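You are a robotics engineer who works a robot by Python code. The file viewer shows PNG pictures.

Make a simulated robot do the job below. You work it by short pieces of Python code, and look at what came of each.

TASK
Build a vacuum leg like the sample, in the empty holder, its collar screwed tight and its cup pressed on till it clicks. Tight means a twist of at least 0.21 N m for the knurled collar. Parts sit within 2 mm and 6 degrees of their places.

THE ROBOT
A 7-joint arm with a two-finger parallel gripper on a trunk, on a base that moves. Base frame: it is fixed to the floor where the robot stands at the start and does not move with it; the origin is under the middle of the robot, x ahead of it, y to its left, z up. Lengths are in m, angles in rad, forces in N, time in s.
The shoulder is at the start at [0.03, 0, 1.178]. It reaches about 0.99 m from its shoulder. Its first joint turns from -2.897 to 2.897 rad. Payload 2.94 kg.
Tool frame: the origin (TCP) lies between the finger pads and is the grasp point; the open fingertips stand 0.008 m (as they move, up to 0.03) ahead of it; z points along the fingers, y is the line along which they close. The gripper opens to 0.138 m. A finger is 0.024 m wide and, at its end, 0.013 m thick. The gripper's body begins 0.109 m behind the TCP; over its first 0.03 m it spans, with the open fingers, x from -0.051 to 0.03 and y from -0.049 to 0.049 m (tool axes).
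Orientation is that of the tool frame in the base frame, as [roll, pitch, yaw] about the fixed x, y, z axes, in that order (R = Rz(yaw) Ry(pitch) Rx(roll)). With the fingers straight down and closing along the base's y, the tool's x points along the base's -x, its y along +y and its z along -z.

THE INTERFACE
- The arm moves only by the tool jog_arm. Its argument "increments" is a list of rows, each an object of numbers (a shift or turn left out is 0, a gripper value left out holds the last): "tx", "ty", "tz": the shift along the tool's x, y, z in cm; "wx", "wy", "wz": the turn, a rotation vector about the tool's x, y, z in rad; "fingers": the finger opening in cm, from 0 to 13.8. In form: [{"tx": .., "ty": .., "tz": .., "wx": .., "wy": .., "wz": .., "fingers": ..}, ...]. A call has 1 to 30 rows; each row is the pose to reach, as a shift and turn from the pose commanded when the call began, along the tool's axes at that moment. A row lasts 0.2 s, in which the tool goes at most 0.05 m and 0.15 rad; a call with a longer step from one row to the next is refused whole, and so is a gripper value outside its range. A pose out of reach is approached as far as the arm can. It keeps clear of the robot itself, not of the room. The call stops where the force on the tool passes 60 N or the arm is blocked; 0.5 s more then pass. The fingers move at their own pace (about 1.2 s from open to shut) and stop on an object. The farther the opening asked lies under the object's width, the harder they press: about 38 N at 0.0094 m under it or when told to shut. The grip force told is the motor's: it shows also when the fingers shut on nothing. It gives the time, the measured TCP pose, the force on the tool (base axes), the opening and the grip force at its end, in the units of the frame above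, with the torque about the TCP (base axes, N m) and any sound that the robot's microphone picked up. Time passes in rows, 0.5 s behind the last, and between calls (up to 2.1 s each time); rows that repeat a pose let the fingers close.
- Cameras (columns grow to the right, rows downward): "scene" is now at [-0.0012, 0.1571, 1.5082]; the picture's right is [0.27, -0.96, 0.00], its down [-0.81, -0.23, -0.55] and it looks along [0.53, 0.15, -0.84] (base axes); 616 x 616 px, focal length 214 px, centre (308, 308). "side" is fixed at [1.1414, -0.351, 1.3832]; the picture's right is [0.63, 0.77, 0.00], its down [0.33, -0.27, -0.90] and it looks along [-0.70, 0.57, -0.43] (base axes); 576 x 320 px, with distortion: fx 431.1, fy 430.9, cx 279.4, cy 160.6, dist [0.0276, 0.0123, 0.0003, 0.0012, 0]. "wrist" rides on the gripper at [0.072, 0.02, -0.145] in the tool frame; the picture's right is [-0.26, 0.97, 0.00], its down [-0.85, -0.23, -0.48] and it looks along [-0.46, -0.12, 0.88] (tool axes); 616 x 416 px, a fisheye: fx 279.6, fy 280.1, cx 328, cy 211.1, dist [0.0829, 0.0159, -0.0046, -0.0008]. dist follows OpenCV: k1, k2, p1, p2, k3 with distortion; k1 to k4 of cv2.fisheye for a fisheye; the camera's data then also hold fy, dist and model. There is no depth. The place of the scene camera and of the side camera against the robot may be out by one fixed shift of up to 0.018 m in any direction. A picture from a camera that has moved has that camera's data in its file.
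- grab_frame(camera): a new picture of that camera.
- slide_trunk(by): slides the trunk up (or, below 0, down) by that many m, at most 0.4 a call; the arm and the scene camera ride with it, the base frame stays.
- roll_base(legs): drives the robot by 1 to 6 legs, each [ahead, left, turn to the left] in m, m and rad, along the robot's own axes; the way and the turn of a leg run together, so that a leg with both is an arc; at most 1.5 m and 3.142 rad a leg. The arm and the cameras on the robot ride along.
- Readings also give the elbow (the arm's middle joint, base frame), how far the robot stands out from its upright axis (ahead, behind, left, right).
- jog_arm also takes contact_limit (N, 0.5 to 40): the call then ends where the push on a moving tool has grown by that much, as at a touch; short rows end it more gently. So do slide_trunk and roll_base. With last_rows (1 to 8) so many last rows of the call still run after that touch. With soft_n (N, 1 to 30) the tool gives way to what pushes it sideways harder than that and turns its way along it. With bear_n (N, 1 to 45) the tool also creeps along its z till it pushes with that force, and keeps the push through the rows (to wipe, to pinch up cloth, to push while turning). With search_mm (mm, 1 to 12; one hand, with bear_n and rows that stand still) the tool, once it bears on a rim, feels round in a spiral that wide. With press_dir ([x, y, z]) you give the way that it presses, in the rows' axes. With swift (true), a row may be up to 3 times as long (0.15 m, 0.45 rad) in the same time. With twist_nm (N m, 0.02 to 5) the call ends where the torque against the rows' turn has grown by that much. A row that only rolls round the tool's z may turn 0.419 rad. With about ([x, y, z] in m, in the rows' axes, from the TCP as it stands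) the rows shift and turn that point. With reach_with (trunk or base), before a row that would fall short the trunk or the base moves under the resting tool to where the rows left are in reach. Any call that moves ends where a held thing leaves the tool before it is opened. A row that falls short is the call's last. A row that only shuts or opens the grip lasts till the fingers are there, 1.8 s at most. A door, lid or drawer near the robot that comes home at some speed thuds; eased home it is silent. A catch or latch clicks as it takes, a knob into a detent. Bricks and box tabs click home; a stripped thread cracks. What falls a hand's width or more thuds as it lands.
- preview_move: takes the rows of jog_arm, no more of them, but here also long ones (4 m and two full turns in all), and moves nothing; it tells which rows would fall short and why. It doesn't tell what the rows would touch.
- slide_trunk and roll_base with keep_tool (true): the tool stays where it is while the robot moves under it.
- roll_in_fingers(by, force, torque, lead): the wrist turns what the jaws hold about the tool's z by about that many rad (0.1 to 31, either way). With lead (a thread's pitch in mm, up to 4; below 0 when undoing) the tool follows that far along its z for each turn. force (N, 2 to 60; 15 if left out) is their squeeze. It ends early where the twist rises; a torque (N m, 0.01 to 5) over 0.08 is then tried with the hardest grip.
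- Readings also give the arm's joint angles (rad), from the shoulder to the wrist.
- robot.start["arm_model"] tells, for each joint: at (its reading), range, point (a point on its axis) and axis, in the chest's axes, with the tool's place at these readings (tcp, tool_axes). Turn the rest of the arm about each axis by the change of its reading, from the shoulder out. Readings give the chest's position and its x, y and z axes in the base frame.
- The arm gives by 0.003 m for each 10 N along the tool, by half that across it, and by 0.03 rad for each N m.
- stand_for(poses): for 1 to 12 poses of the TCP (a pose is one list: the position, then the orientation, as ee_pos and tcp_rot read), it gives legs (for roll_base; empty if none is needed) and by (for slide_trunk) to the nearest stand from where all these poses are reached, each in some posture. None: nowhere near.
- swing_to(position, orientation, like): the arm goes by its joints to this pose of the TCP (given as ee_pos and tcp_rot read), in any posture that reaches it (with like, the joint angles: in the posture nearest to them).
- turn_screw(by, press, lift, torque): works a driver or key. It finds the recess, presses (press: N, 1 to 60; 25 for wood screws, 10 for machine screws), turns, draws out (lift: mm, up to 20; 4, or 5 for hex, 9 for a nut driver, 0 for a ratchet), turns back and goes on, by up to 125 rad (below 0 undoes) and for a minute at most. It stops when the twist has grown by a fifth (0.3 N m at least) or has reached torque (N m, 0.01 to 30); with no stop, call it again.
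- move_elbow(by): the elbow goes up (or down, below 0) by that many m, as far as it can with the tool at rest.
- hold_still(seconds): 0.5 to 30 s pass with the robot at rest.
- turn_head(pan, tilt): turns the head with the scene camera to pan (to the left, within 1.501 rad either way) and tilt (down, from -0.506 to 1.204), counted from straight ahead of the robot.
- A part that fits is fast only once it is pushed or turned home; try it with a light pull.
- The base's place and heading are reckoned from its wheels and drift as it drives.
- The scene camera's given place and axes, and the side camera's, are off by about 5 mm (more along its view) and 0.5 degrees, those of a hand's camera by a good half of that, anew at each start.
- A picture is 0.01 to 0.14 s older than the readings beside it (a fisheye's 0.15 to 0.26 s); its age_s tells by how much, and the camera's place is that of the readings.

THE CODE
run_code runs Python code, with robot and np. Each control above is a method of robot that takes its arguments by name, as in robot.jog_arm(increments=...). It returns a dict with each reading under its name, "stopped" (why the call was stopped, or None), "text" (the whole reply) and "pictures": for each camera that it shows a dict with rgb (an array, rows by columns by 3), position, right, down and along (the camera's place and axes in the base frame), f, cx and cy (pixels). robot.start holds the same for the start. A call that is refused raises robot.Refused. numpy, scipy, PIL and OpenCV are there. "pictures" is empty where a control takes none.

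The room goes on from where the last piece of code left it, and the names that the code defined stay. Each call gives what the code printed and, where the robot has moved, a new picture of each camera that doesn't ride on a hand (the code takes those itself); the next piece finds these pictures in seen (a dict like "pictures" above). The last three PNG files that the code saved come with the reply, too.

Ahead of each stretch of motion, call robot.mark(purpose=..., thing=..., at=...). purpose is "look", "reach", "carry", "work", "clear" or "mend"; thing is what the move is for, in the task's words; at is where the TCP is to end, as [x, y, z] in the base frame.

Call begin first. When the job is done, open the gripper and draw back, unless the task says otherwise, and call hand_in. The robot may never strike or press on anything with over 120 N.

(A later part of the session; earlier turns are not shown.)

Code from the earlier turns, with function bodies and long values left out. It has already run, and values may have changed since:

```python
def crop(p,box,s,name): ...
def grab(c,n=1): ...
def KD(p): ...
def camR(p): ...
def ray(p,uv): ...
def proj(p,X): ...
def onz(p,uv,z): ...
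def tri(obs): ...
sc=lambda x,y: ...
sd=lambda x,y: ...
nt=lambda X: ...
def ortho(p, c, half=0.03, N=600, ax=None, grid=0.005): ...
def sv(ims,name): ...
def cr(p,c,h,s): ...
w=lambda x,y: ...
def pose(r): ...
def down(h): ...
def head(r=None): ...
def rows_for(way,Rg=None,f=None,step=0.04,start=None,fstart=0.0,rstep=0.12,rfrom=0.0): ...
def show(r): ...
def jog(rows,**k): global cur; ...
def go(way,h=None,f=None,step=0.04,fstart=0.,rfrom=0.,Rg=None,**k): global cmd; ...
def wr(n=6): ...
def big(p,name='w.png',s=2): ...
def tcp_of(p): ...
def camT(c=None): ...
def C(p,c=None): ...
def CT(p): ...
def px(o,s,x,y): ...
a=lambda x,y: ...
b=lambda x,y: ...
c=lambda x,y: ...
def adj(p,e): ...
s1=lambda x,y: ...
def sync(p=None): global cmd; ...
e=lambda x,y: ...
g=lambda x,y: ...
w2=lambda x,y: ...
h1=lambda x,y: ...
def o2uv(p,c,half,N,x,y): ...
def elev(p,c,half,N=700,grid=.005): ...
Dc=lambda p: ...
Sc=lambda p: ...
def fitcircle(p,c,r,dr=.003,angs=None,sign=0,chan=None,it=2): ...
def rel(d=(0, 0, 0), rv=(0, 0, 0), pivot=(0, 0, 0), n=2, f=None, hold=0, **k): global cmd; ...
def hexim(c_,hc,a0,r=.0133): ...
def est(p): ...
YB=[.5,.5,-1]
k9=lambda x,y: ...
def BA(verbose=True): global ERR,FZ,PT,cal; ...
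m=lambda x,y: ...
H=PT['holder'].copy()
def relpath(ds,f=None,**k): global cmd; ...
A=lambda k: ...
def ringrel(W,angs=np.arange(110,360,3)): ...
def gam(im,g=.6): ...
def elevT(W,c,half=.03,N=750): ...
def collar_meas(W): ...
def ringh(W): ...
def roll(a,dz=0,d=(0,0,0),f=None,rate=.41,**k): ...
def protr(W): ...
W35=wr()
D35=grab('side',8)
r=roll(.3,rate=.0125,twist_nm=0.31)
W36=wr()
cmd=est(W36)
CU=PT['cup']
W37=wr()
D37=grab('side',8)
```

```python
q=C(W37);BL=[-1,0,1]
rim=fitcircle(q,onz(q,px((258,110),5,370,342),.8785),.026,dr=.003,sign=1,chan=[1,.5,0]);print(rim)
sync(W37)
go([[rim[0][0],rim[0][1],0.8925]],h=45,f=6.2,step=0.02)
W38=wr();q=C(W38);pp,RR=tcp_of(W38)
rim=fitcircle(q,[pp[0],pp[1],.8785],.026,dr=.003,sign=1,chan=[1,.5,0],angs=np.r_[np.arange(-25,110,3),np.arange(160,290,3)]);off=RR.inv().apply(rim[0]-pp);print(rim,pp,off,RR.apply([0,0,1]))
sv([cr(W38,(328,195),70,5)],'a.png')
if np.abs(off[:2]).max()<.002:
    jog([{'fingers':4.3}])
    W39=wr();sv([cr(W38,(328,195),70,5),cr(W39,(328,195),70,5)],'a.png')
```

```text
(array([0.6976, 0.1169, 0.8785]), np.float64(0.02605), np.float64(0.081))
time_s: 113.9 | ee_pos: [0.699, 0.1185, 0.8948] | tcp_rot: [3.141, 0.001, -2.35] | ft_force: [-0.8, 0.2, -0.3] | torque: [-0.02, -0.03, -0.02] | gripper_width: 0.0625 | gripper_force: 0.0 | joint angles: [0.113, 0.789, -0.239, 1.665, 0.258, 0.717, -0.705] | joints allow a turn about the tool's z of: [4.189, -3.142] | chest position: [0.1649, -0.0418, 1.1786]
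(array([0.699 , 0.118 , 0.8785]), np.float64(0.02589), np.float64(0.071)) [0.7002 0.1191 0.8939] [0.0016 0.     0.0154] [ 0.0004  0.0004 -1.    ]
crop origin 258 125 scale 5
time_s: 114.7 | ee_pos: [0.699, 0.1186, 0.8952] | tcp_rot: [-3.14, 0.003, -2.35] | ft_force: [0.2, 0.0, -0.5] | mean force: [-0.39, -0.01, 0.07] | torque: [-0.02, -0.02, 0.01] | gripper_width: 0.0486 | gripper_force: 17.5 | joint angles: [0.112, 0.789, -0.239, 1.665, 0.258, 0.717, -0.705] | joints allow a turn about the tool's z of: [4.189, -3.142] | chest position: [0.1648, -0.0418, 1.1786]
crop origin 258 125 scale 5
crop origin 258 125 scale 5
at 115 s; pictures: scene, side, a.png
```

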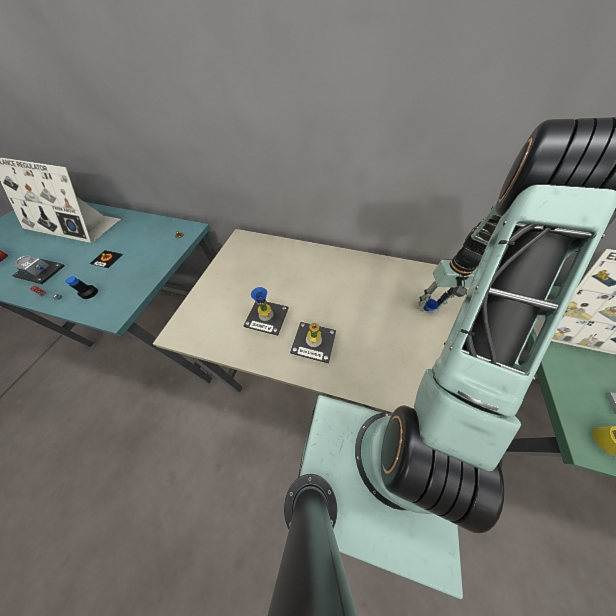

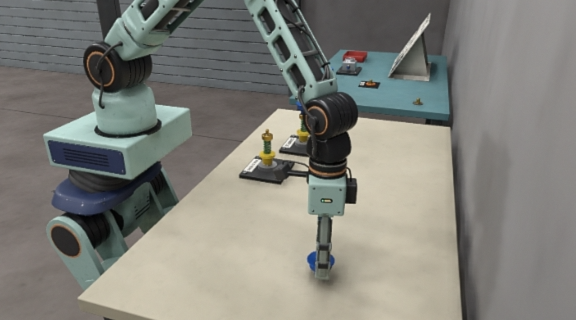

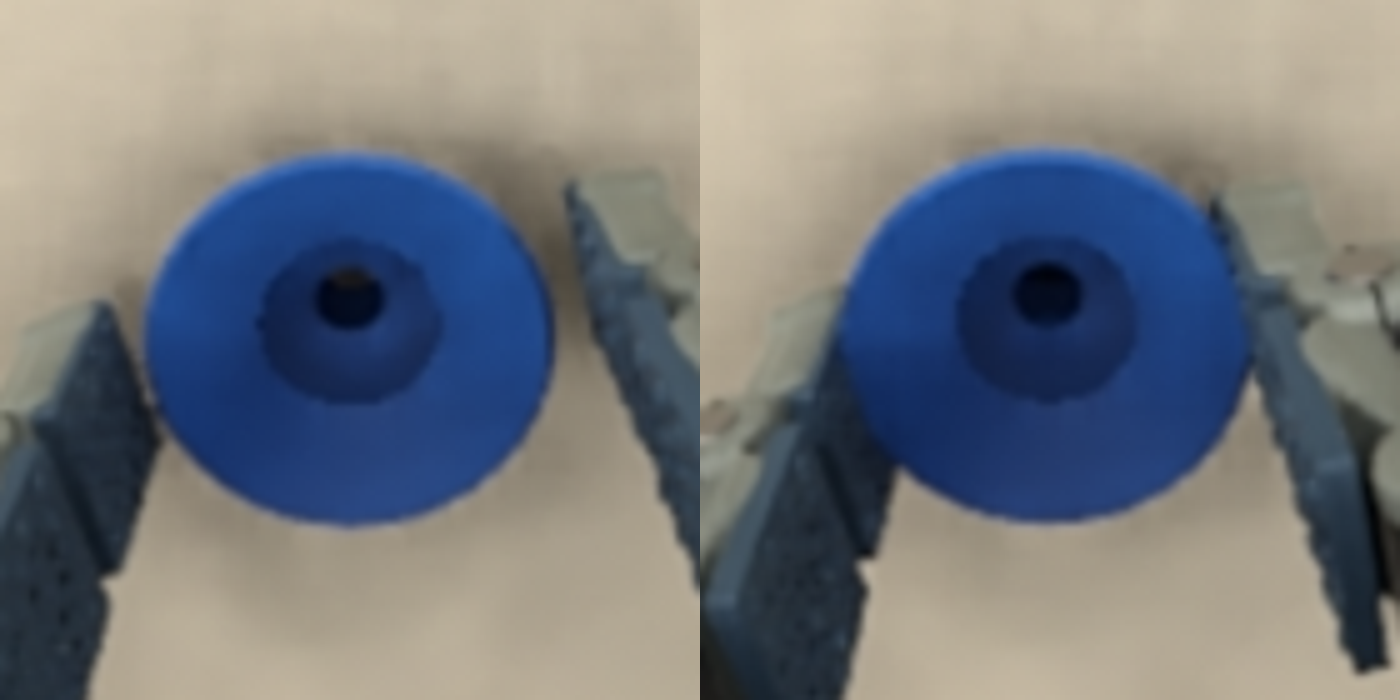

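```python
cmd=(np.array([.6988,.1180,.8942]),cmd[1])
robot.mark(purpose='carry',thing='blue cup onto the stem tip',at=[0.296,0.305,1.01])
go([[cmd[0][0],cmd[0][1],1.02],[0.2963,0.3048,1.08],[0.2963,0.3048,1.031]],h=45,f=4.0,step=0.045)
W40=wr(8);D40=grab('side',10);S40=grab('scene',10)
def cupmeas(W):
    q=CT(W)
    rim=fitcircle(q,[0.0015,0,.016],.026,dr=.003,sign=-1,chan=BL,angs=np.r_[np.arange(-55,55,2),np.arange(125,235,2)],it=3)
    ho=fitcircle(q,[0.0018,0,.035],.0048,dr=.002,sign=1,chan=[0,0,1],it=3)
    return rim,ho
for W in(W38,W39,W40): print(cupmeas(W))
q=C(W40);pp,RR=tcp_of(W40);print(pp,RR.apply([0,0,1]))
print('ring',ringrel(W40,np.arange(140,290,3)))
print('bush',fitcircle(q,[H[0],H[1],.894],.022,dr=.004,angs=np.arange(130,300,3),sign=-1,chan=YB,it=3))
sv([gam(cr(W40,(328,175),70,6),.8),elev(Dc(D40),[H[0],H[1],.97],.06,840)],'a.png')
```

```text
time_s: 118.6 | ee_pos: [0.2965, 0.3078, 1.0301] | tcp_rot: [3.141, 0.003, -2.35] | ft_force: [0.1, 0.6, -0.5] | torque: [0.04, 0.03, -0.02] | gripper_width: 0.0485 | gripper_force: 29.8 | joint angles: [-0.66, 0.131, 0.042, 2.241, -0.01, 0.77, 0.483] | joints allow a turn about the tool's z of: [0.524, -3.491] | chest position: [0.1648, -0.0419, 1.1786]
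((array([ 0.0015, -0.0001,  0.016 ]), np.float64(0.02605), np.float64(0.073)), (array([ 0.0005, -0.0004,  0.035 ]), np.float64(0.00464), np.float64(0.051)))
((array([ 0.0021, -0.0002,  0.016 ]), np.float64(0.02613), np.float64(0.073)), (array([ 0.0012, -0.0005,  0.035 ]), np.float64(0.00472), np.float64(0.098)))
((array([ 0.0023, -0.0002,  0.016 ]), np.float64(0.0261), np.float64(0.085)), (array([ 0.0007, -0.0004,  0.035 ]), np.float64(0.0044), np.float64(0.172)))
[0.2971 0.3071 1.0308] [ 0.0001 -0.0009 -1.    ]
ring (array([0.296 , 0.3037, 0.8673]), np.float64(0.02654), np.float64(0.095))
bush (array([0.2964, 0.3034, 0.894 ]), np.float64(0.02199), np.float64(0.097))
crop origin 258 105 scale 6
at 119 s; pictures: scene, side, a.png
```

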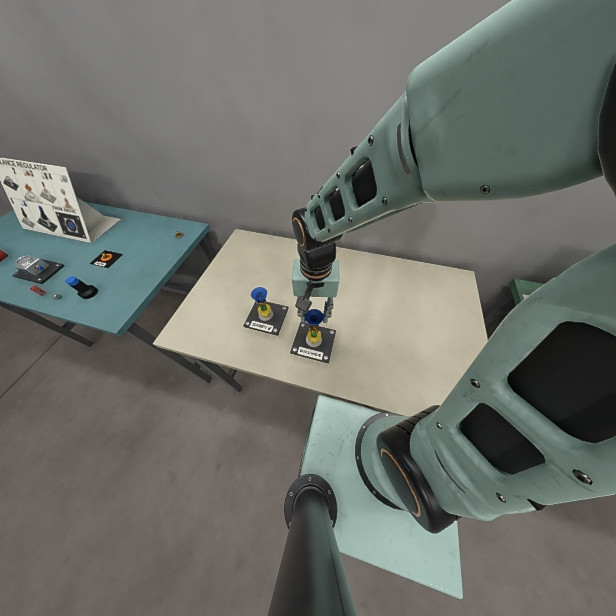

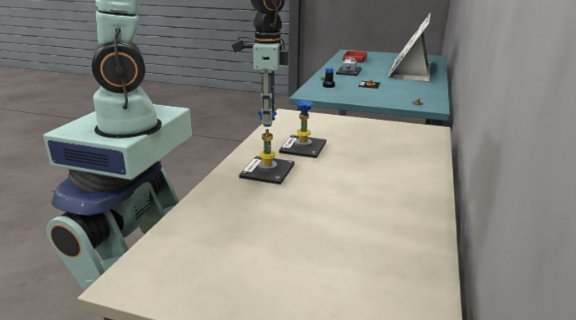

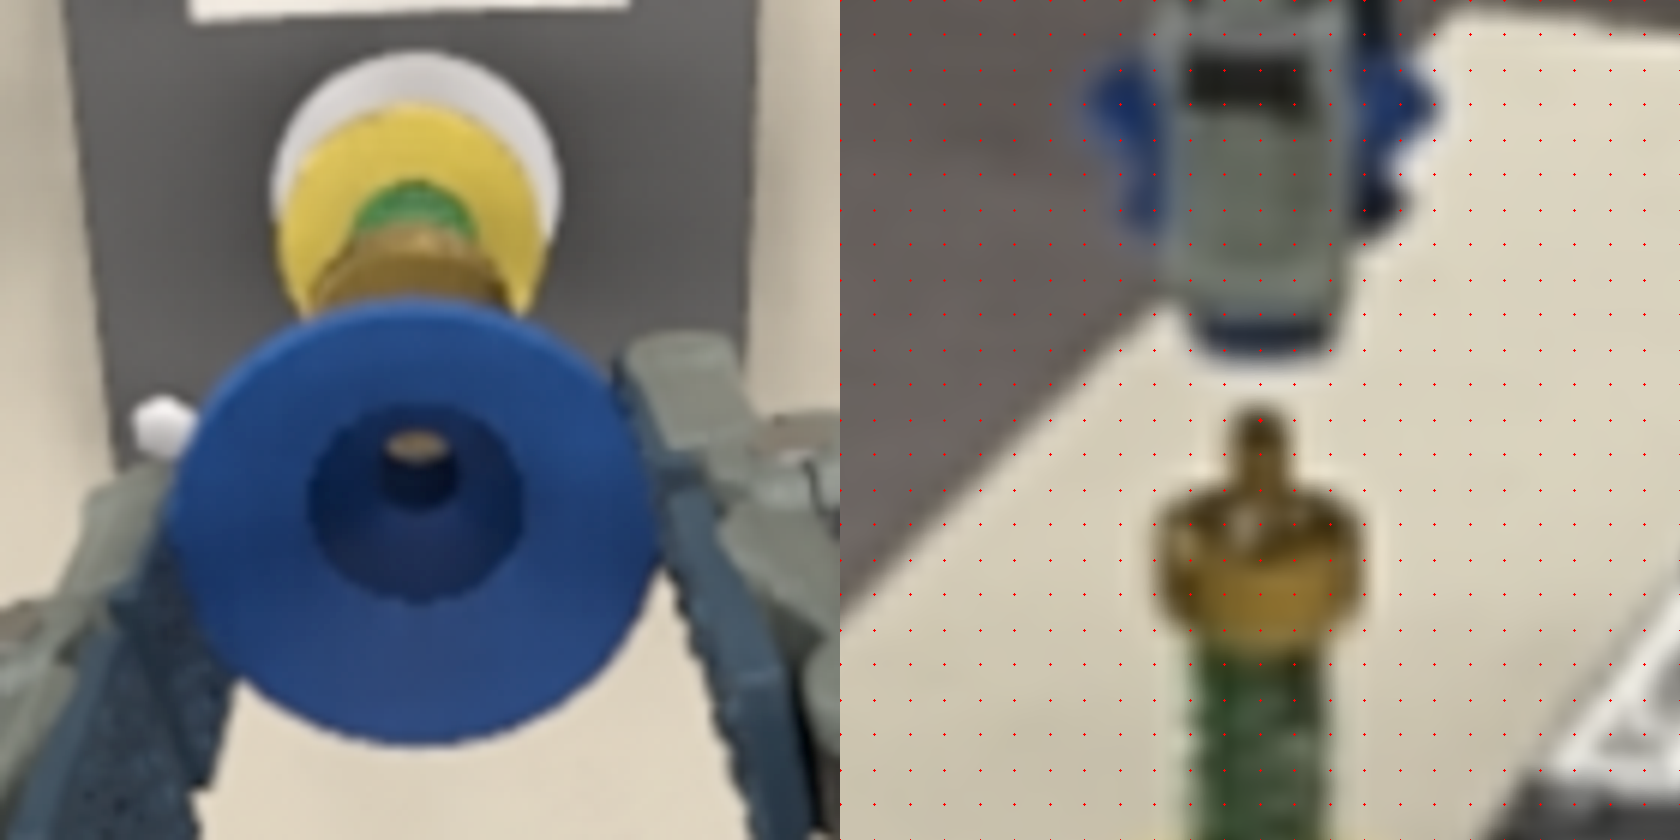

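```python
cmd=(np.array([.2968,.3070,1.0305]),cmd[1])
relpath([[.0003,-.0015,-z] for z in(.003,.006,.009,.012,.015,.018,.021,.024,.027)],contact_limit=4)
W41=wr(8);D41=grab('side',10)
print(cupmeas(W41));q=C(W41);pp,RR=tcp_of(W41);print(pp,RR.apply([0,0,1]))
print('ring',ringrel(W41,np.arange(140,290,3)))
sv([gam(cr(W41,(328,175),70,6),.7),elev(Dc(D41),[H[0],H[1],.97],.06,840)],'a.png')
```

```text
time_s: 121.1 | ee_pos: [0.2966, 0.3056, 1.0067] | tcp_rot: [-3.136, 0.004, -2.354] | ft_force: [0.8, -1.1, -1.2] | torque: [-0.1, -0.19, 0.01] | gripper_width: 0.0485 | gripper_force: 29.8 | joint angles: [-0.665, 0.182, 0.042, 2.267, -0.024, 0.695, 0.499] | joints allow a turn about the tool's z of: [2.618, -3.665] | chest position: [0.165, -0.0419, 1.1785] | heard: snap | stopped in row 9: the force on the tool changed by as much as was asked; the commanded pose now lies on the row's line, as far along as the tool got
((array([ 0.0022, -0.0004,  0.016 ]), np.float64(0.02607), np.float64(0.075)), (array([ 0.0016, -0.0004,  0.035 ]), np.float64(0.00457), np.float64(0.158)))
[0.297  0.3059 1.0063] [ 0.0083 -0.0031 -1.    ]
ring (array([0.2965, 0.3038, 0.8673]), np.float64(0.02643), np.float64(0.099))
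crop origin 258 105 scale 6
at 121 s; pictures: scene, side, a.png
```

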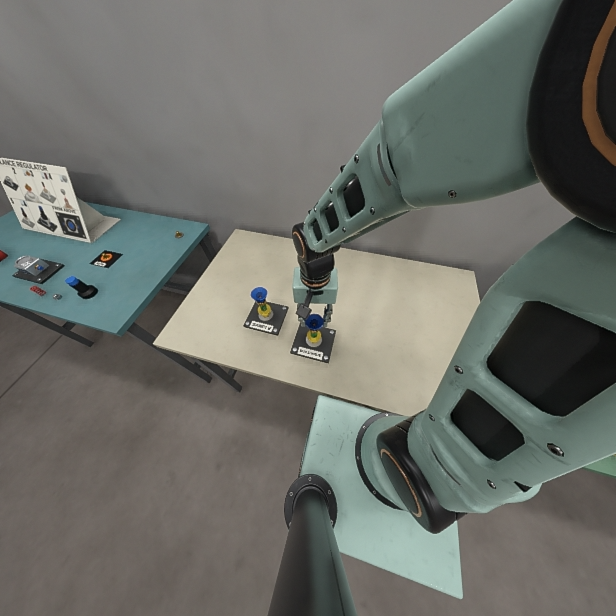

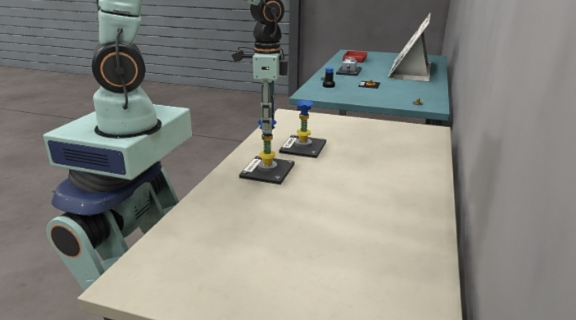

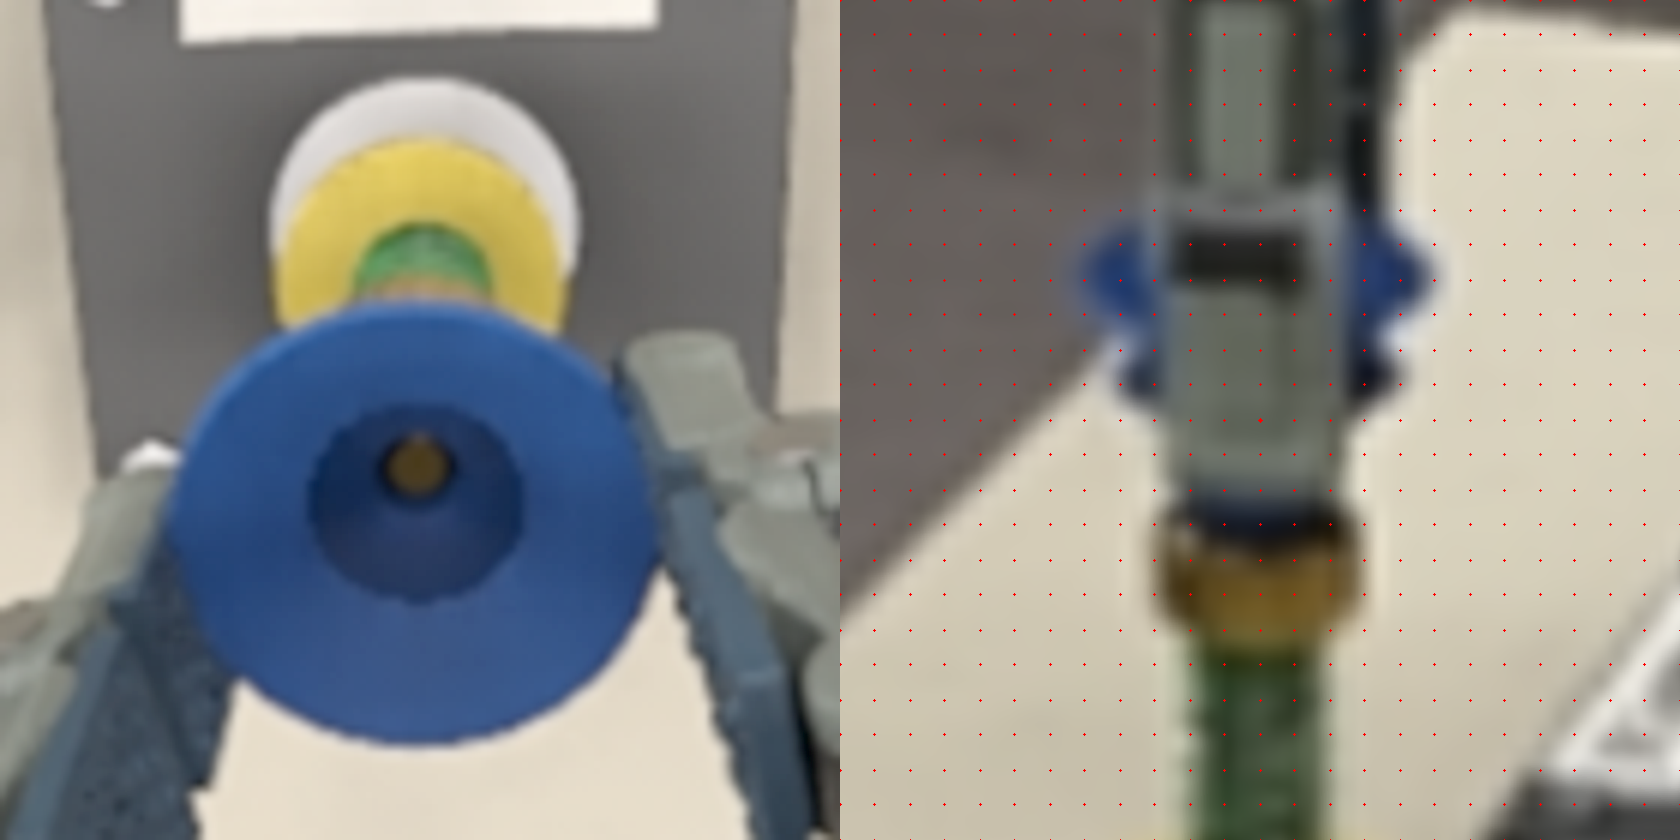

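```python
robot.mark(purpose='work',thing='blue cup, light pull to check the fit',at=[0.297,0.3056,1.01])
relpath([[0,0,.002],[0,0,.004],[0,0,.004],[0,0,.004]],contact_limit=6)
W42=wr(8);D42=grab('side',10)
print(cupmeas(W42));print(tcp_of(W42)[0])
sv([gam(cr(W41,(328,185),25,12),.7),gam(cr(W42,(328,185),25,12),.7)],'a.png')
sv([elev(Dc(D),[H[0],H[1],.93],.075,750) for D in(D41,D42)],'b.png')
```

```text
time_s: 122.1 | ee_pos: [0.2968, 0.3063, 1.0087] | tcp_rot: [-3.136, 0.002, -2.354] | ft_force: [1.2, -2.1, -4.5] | mean force: [1.62, -0.72, -4.48] | torque: [-0.11, -0.16, 0.0] | gripper_width: 0.0485 | gripper_force: 28.9 | joint angles: [-0.663, 0.175, 0.042, 2.264, -0.023, 0.703, 0.496] | joints allow a turn about the tool's z of: [2.618, -3.665] | chest position: [0.165, -0.0417, 1.1786]
((array([ 0.0022, -0.0003,  0.016 ]), np.float64(0.02605), np.float64(0.076)), (array([ 0.0015, -0.0004,  0.035 ]), np.float64(0.0046), np.float64(0.15)))
[0.297  0.3057 1.0094]
crop origin 303 160 scale 12
crop origin 303 160 scale 12
at 122 s; pictures: scene, side, a.png, b.png
```

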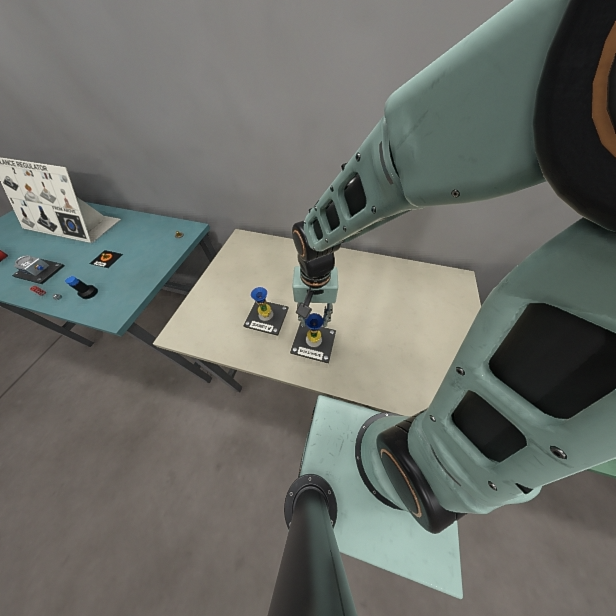

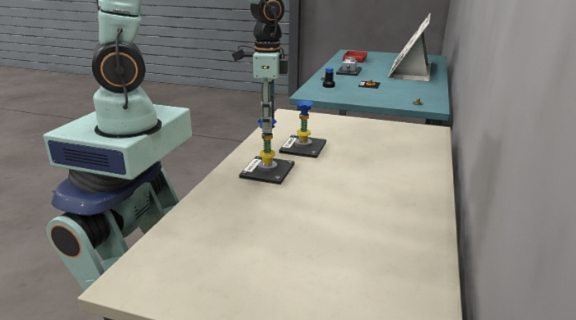

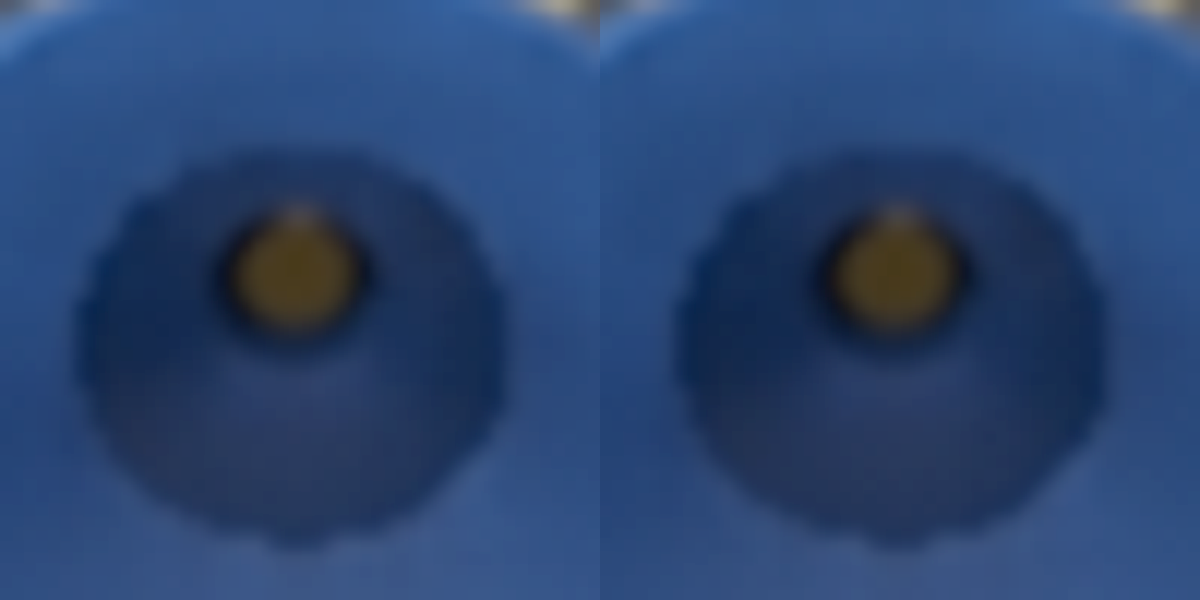

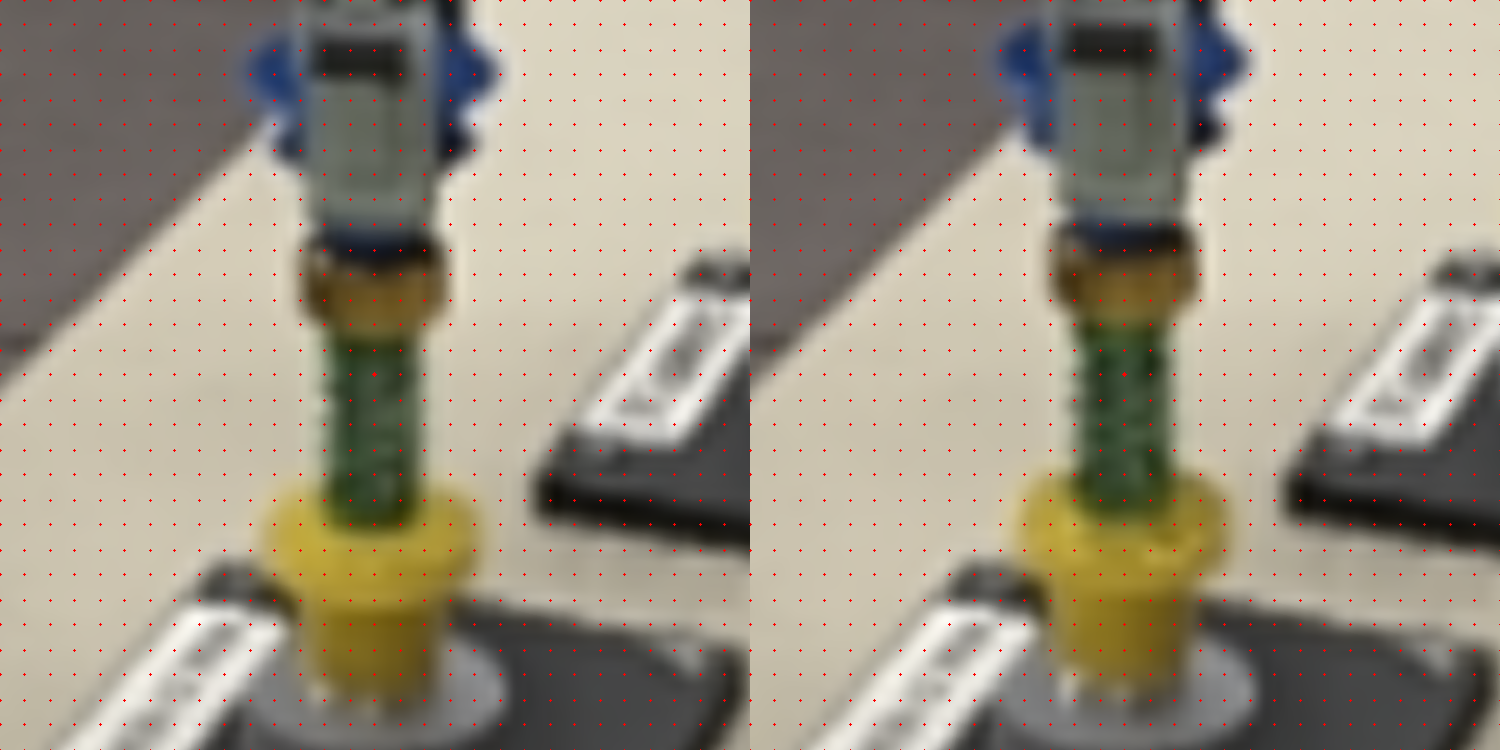

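```python
robot.mark(purpose='work',thing='vacuum leg, pressed home in the holder',at=[0.297,0.3056,1.005])
relpath([[0,0,-.003],[0,0,-.0055],[0,0,-.0075]],contact_limit=20)
W43=wr(8);D43=grab('side',10)
print(cupmeas(W43));print(tcp_of(W43)[0])
sv([elev(Dc(D),[H[0],H[1],.93],.075,750) for D in(D41,D43)],'b.png')
```

```text
time_s: 123.0 | ee_pos: [0.2957, 0.3057, 1.0064] | tcp_rot: [-3.136, 0.002, -2.354] | ft_force: [1.8, -1.2, 7.8] | torque: [-0.16, -0.09, 0.05] | gripper_width: 0.049 | gripper_force: 29.4 | joint angles: [-0.663, 0.185, 0.042, 2.264, -0.023, 0.695, 0.496] | joints allow a turn about the tool's z of: [2.618, -4.538] | chest position: [0.1648, -0.0424, 1.1788]
((array([ 0.0022, -0.0003,  0.016 ]), np.float64(0.02606), np.float64(0.074)), (array([ 0.0016, -0.0004,  0.035 ]), np.float64(0.00451), np.float64(0.144)))
[0.2966 0.3052 1.0057]
at 123 s; pictures: scene, side, b.png
```

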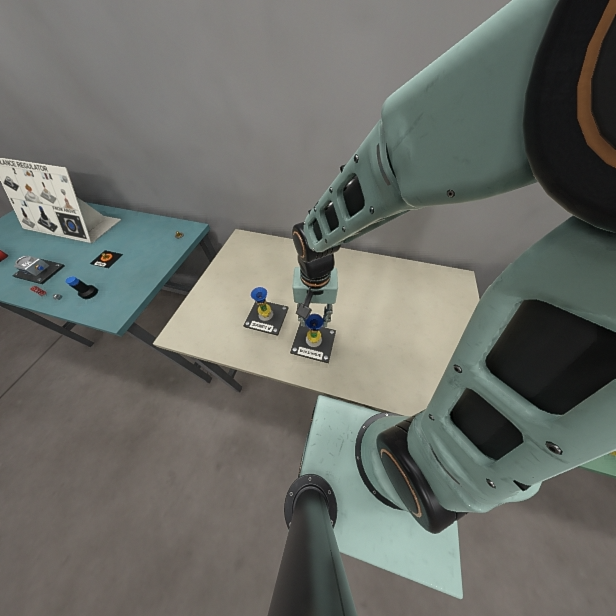

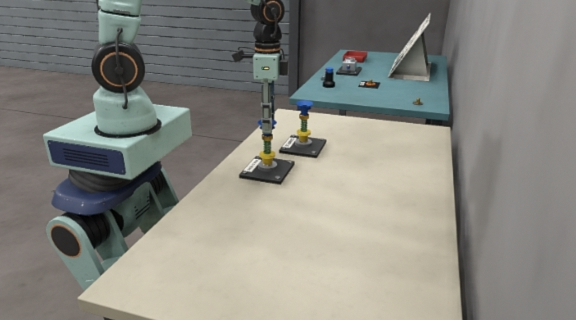

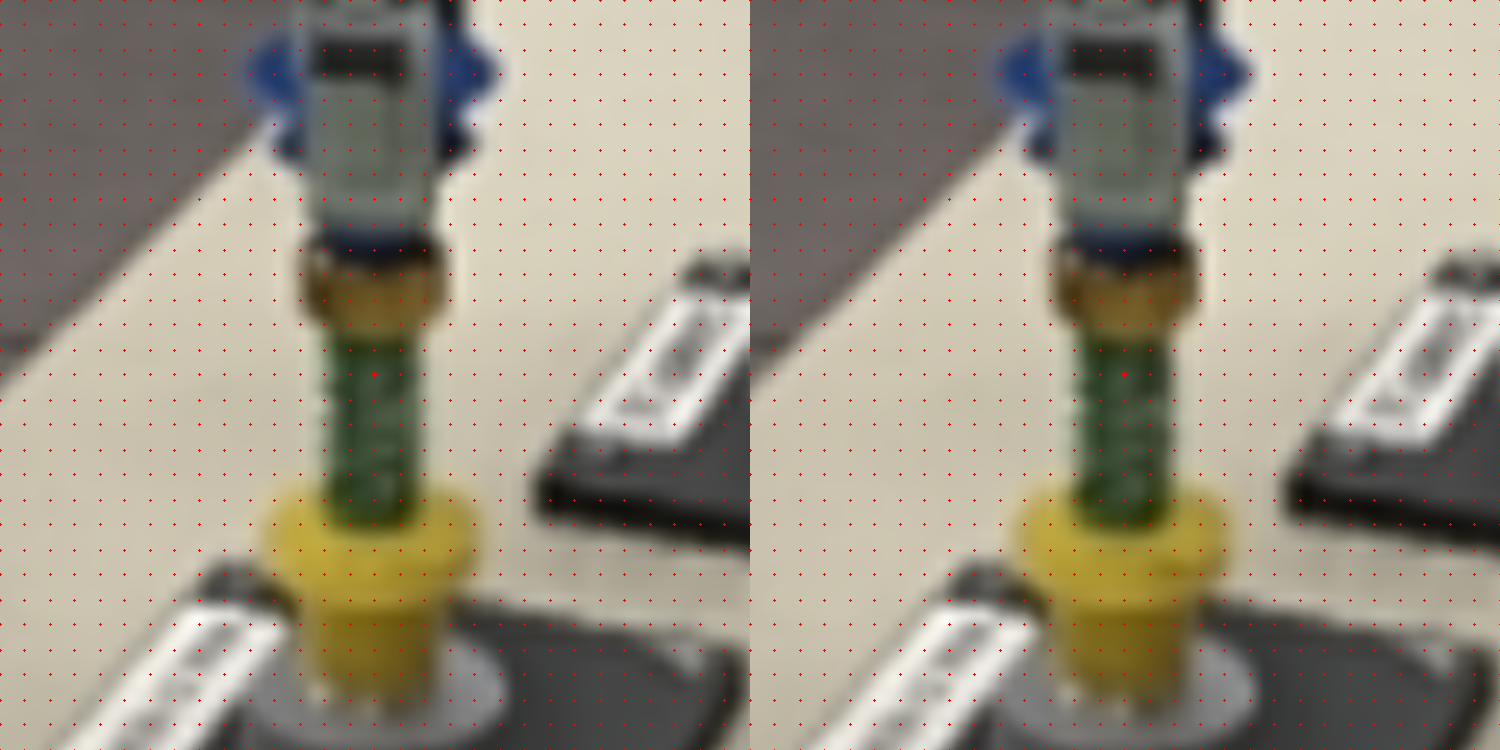

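```python
robot.mark(purpose='clear',thing='finished vacuum leg',at=[0.39,0.23,1.12])
jog([{'fingers':7.5}])
cmd=(np.array([.2965,.3055,1.0035]),cmd[1])
go([[.2965,.3055,1.095],[.39,.23,1.12]],step=0.04)
W44=wr(8);D44=grab('side',10);S44=grab('scene',10)
SC=PT['scup'];q=C(W44)
sv([elev(Dc(D44),[H[0],H[1],.93],.08,800),elev(Dc(D44),[SC[0],SC[1],.93],.08,800)],'a.png')
sv([elev(q,[H[0],H[1],.93],.1,800),elev(q,[SC[0],SC[1],.93],.1,800)],'b.png');big(W44)
```

```text
time_s: 124.2 | ee_pos: [0.2957, 0.3058, 1.0064] | tcp_rot: [-3.136, 0.002, -2.354] | ft_force: [-0.5, -0.2, -0.2] | mean force: [0.09, -0.04, 0.09] | torque: [0.01, -0.03, 0.02] | gripper_width: 0.0748 | gripper_force: 0.1 | joint angles: [-0.663, 0.183, 0.042, 2.265, -0.023, 0.696, 0.496] | joints allow a turn about the tool's z of: [2.618, -3.665] | chest position: [0.1648, -0.0418, 1.1786]
time_s: 126.0 | ee_pos: [0.3881, 0.2306, 1.1203] | tcp_rot: [3.137, 0.0, -2.362] | ft_force: [0.3, 0.0, -0.4] | torque: [0.02, 0.02, 0.01] | gripper_width: 0.0748 | gripper_force: 0.1 | joint angles: [-0.471, -0.086, -0.124, 2.183, -0.007, 1.04, 0.134] | joints allow a turn about the tool's z of: [2.793, -3.142] | chest position: [0.1649, -0.0419, 1.1786]
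at 126 s; pictures: scene, side, a.png, b.png, w.png
```

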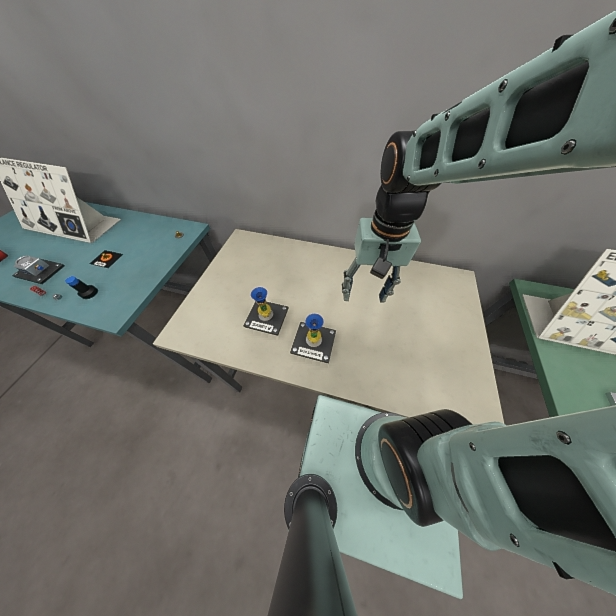

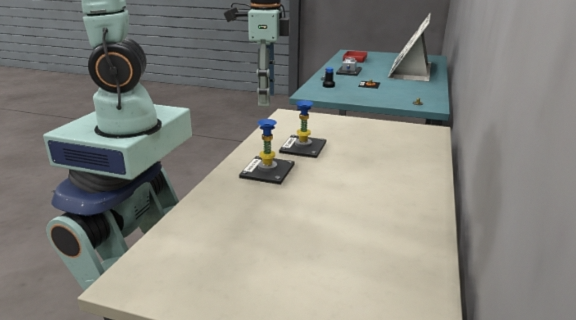

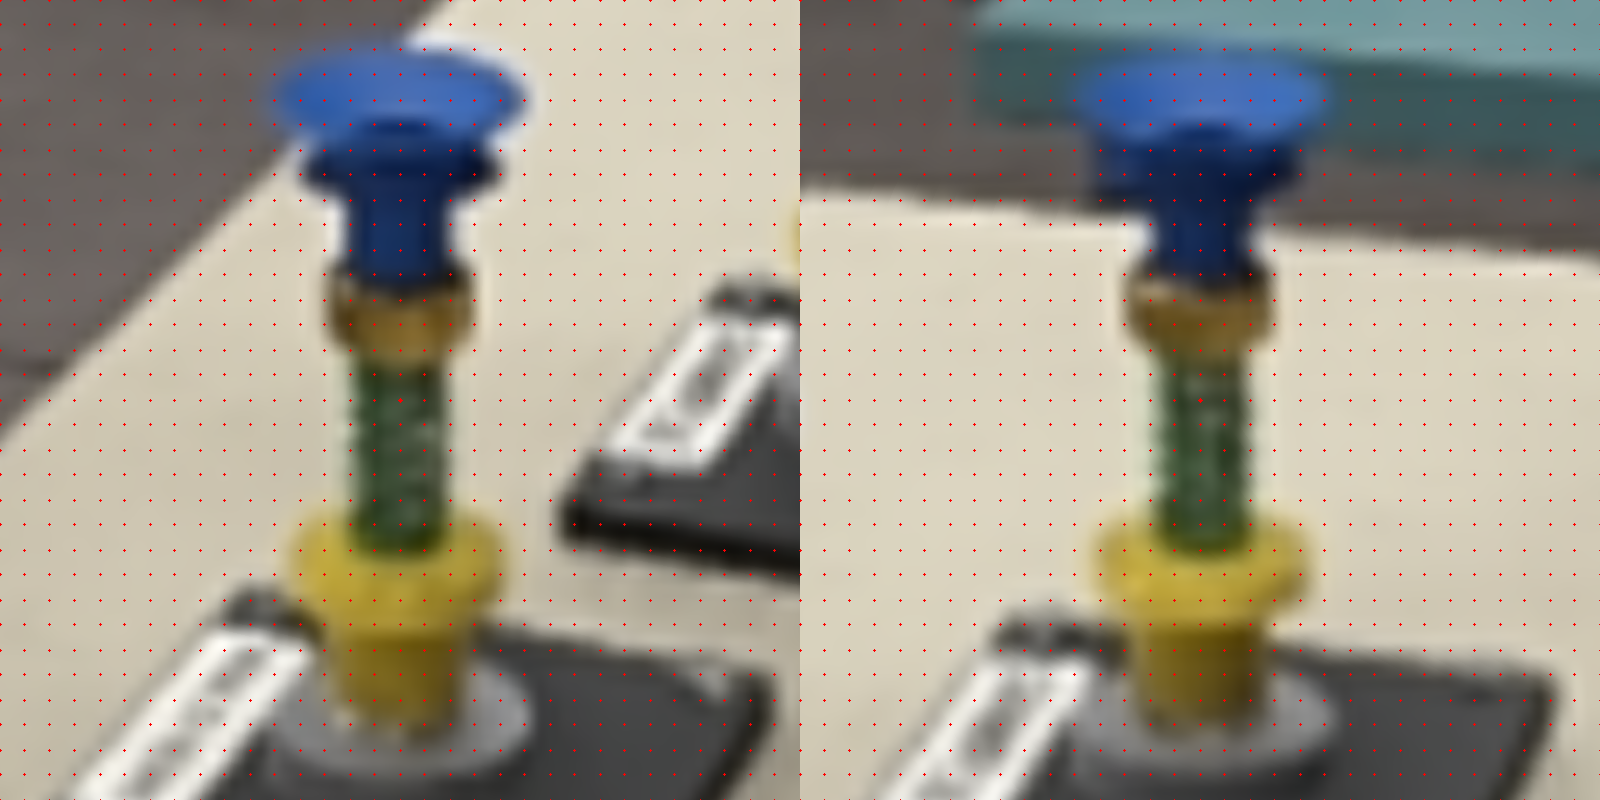

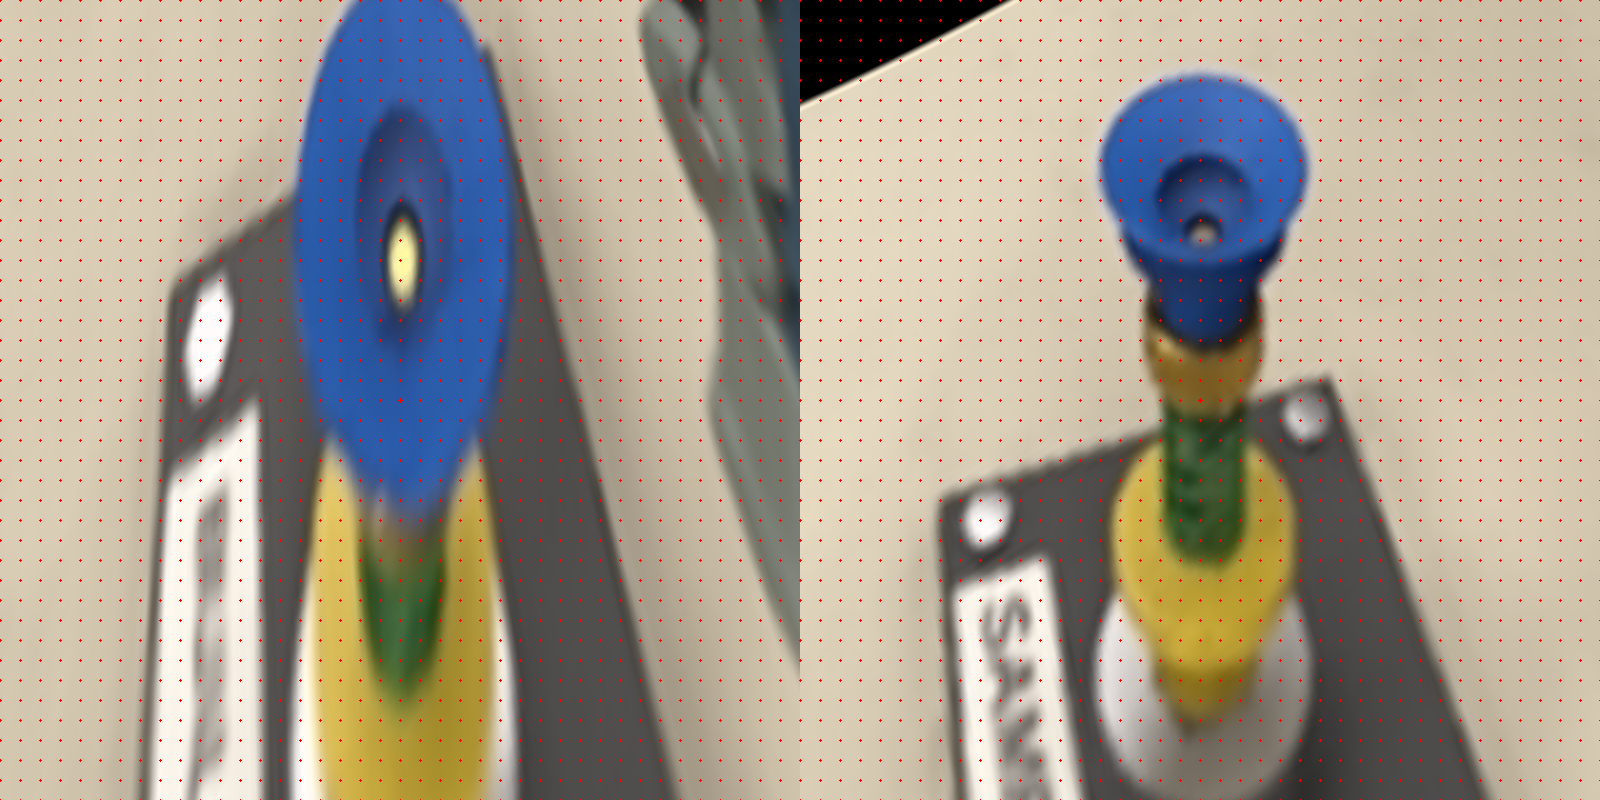

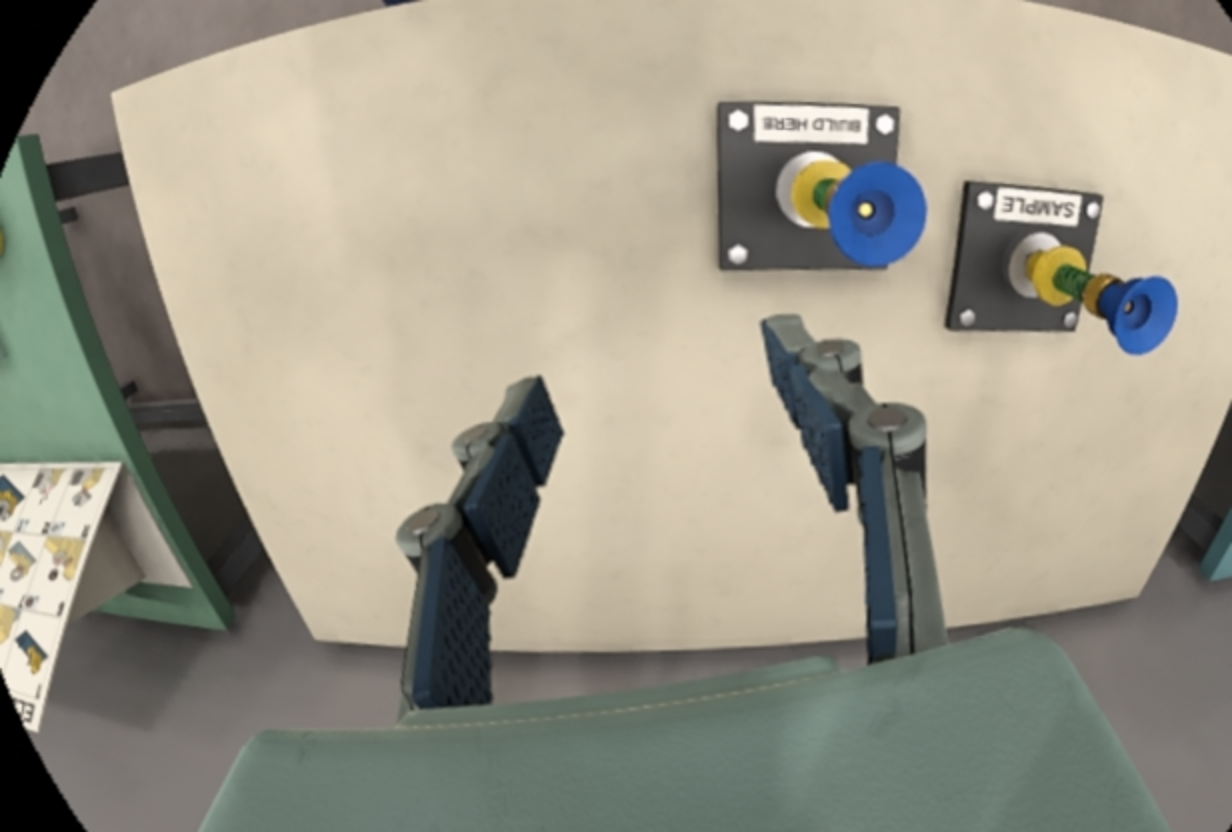

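Request:
hand_in()

```text
Handed in.
```

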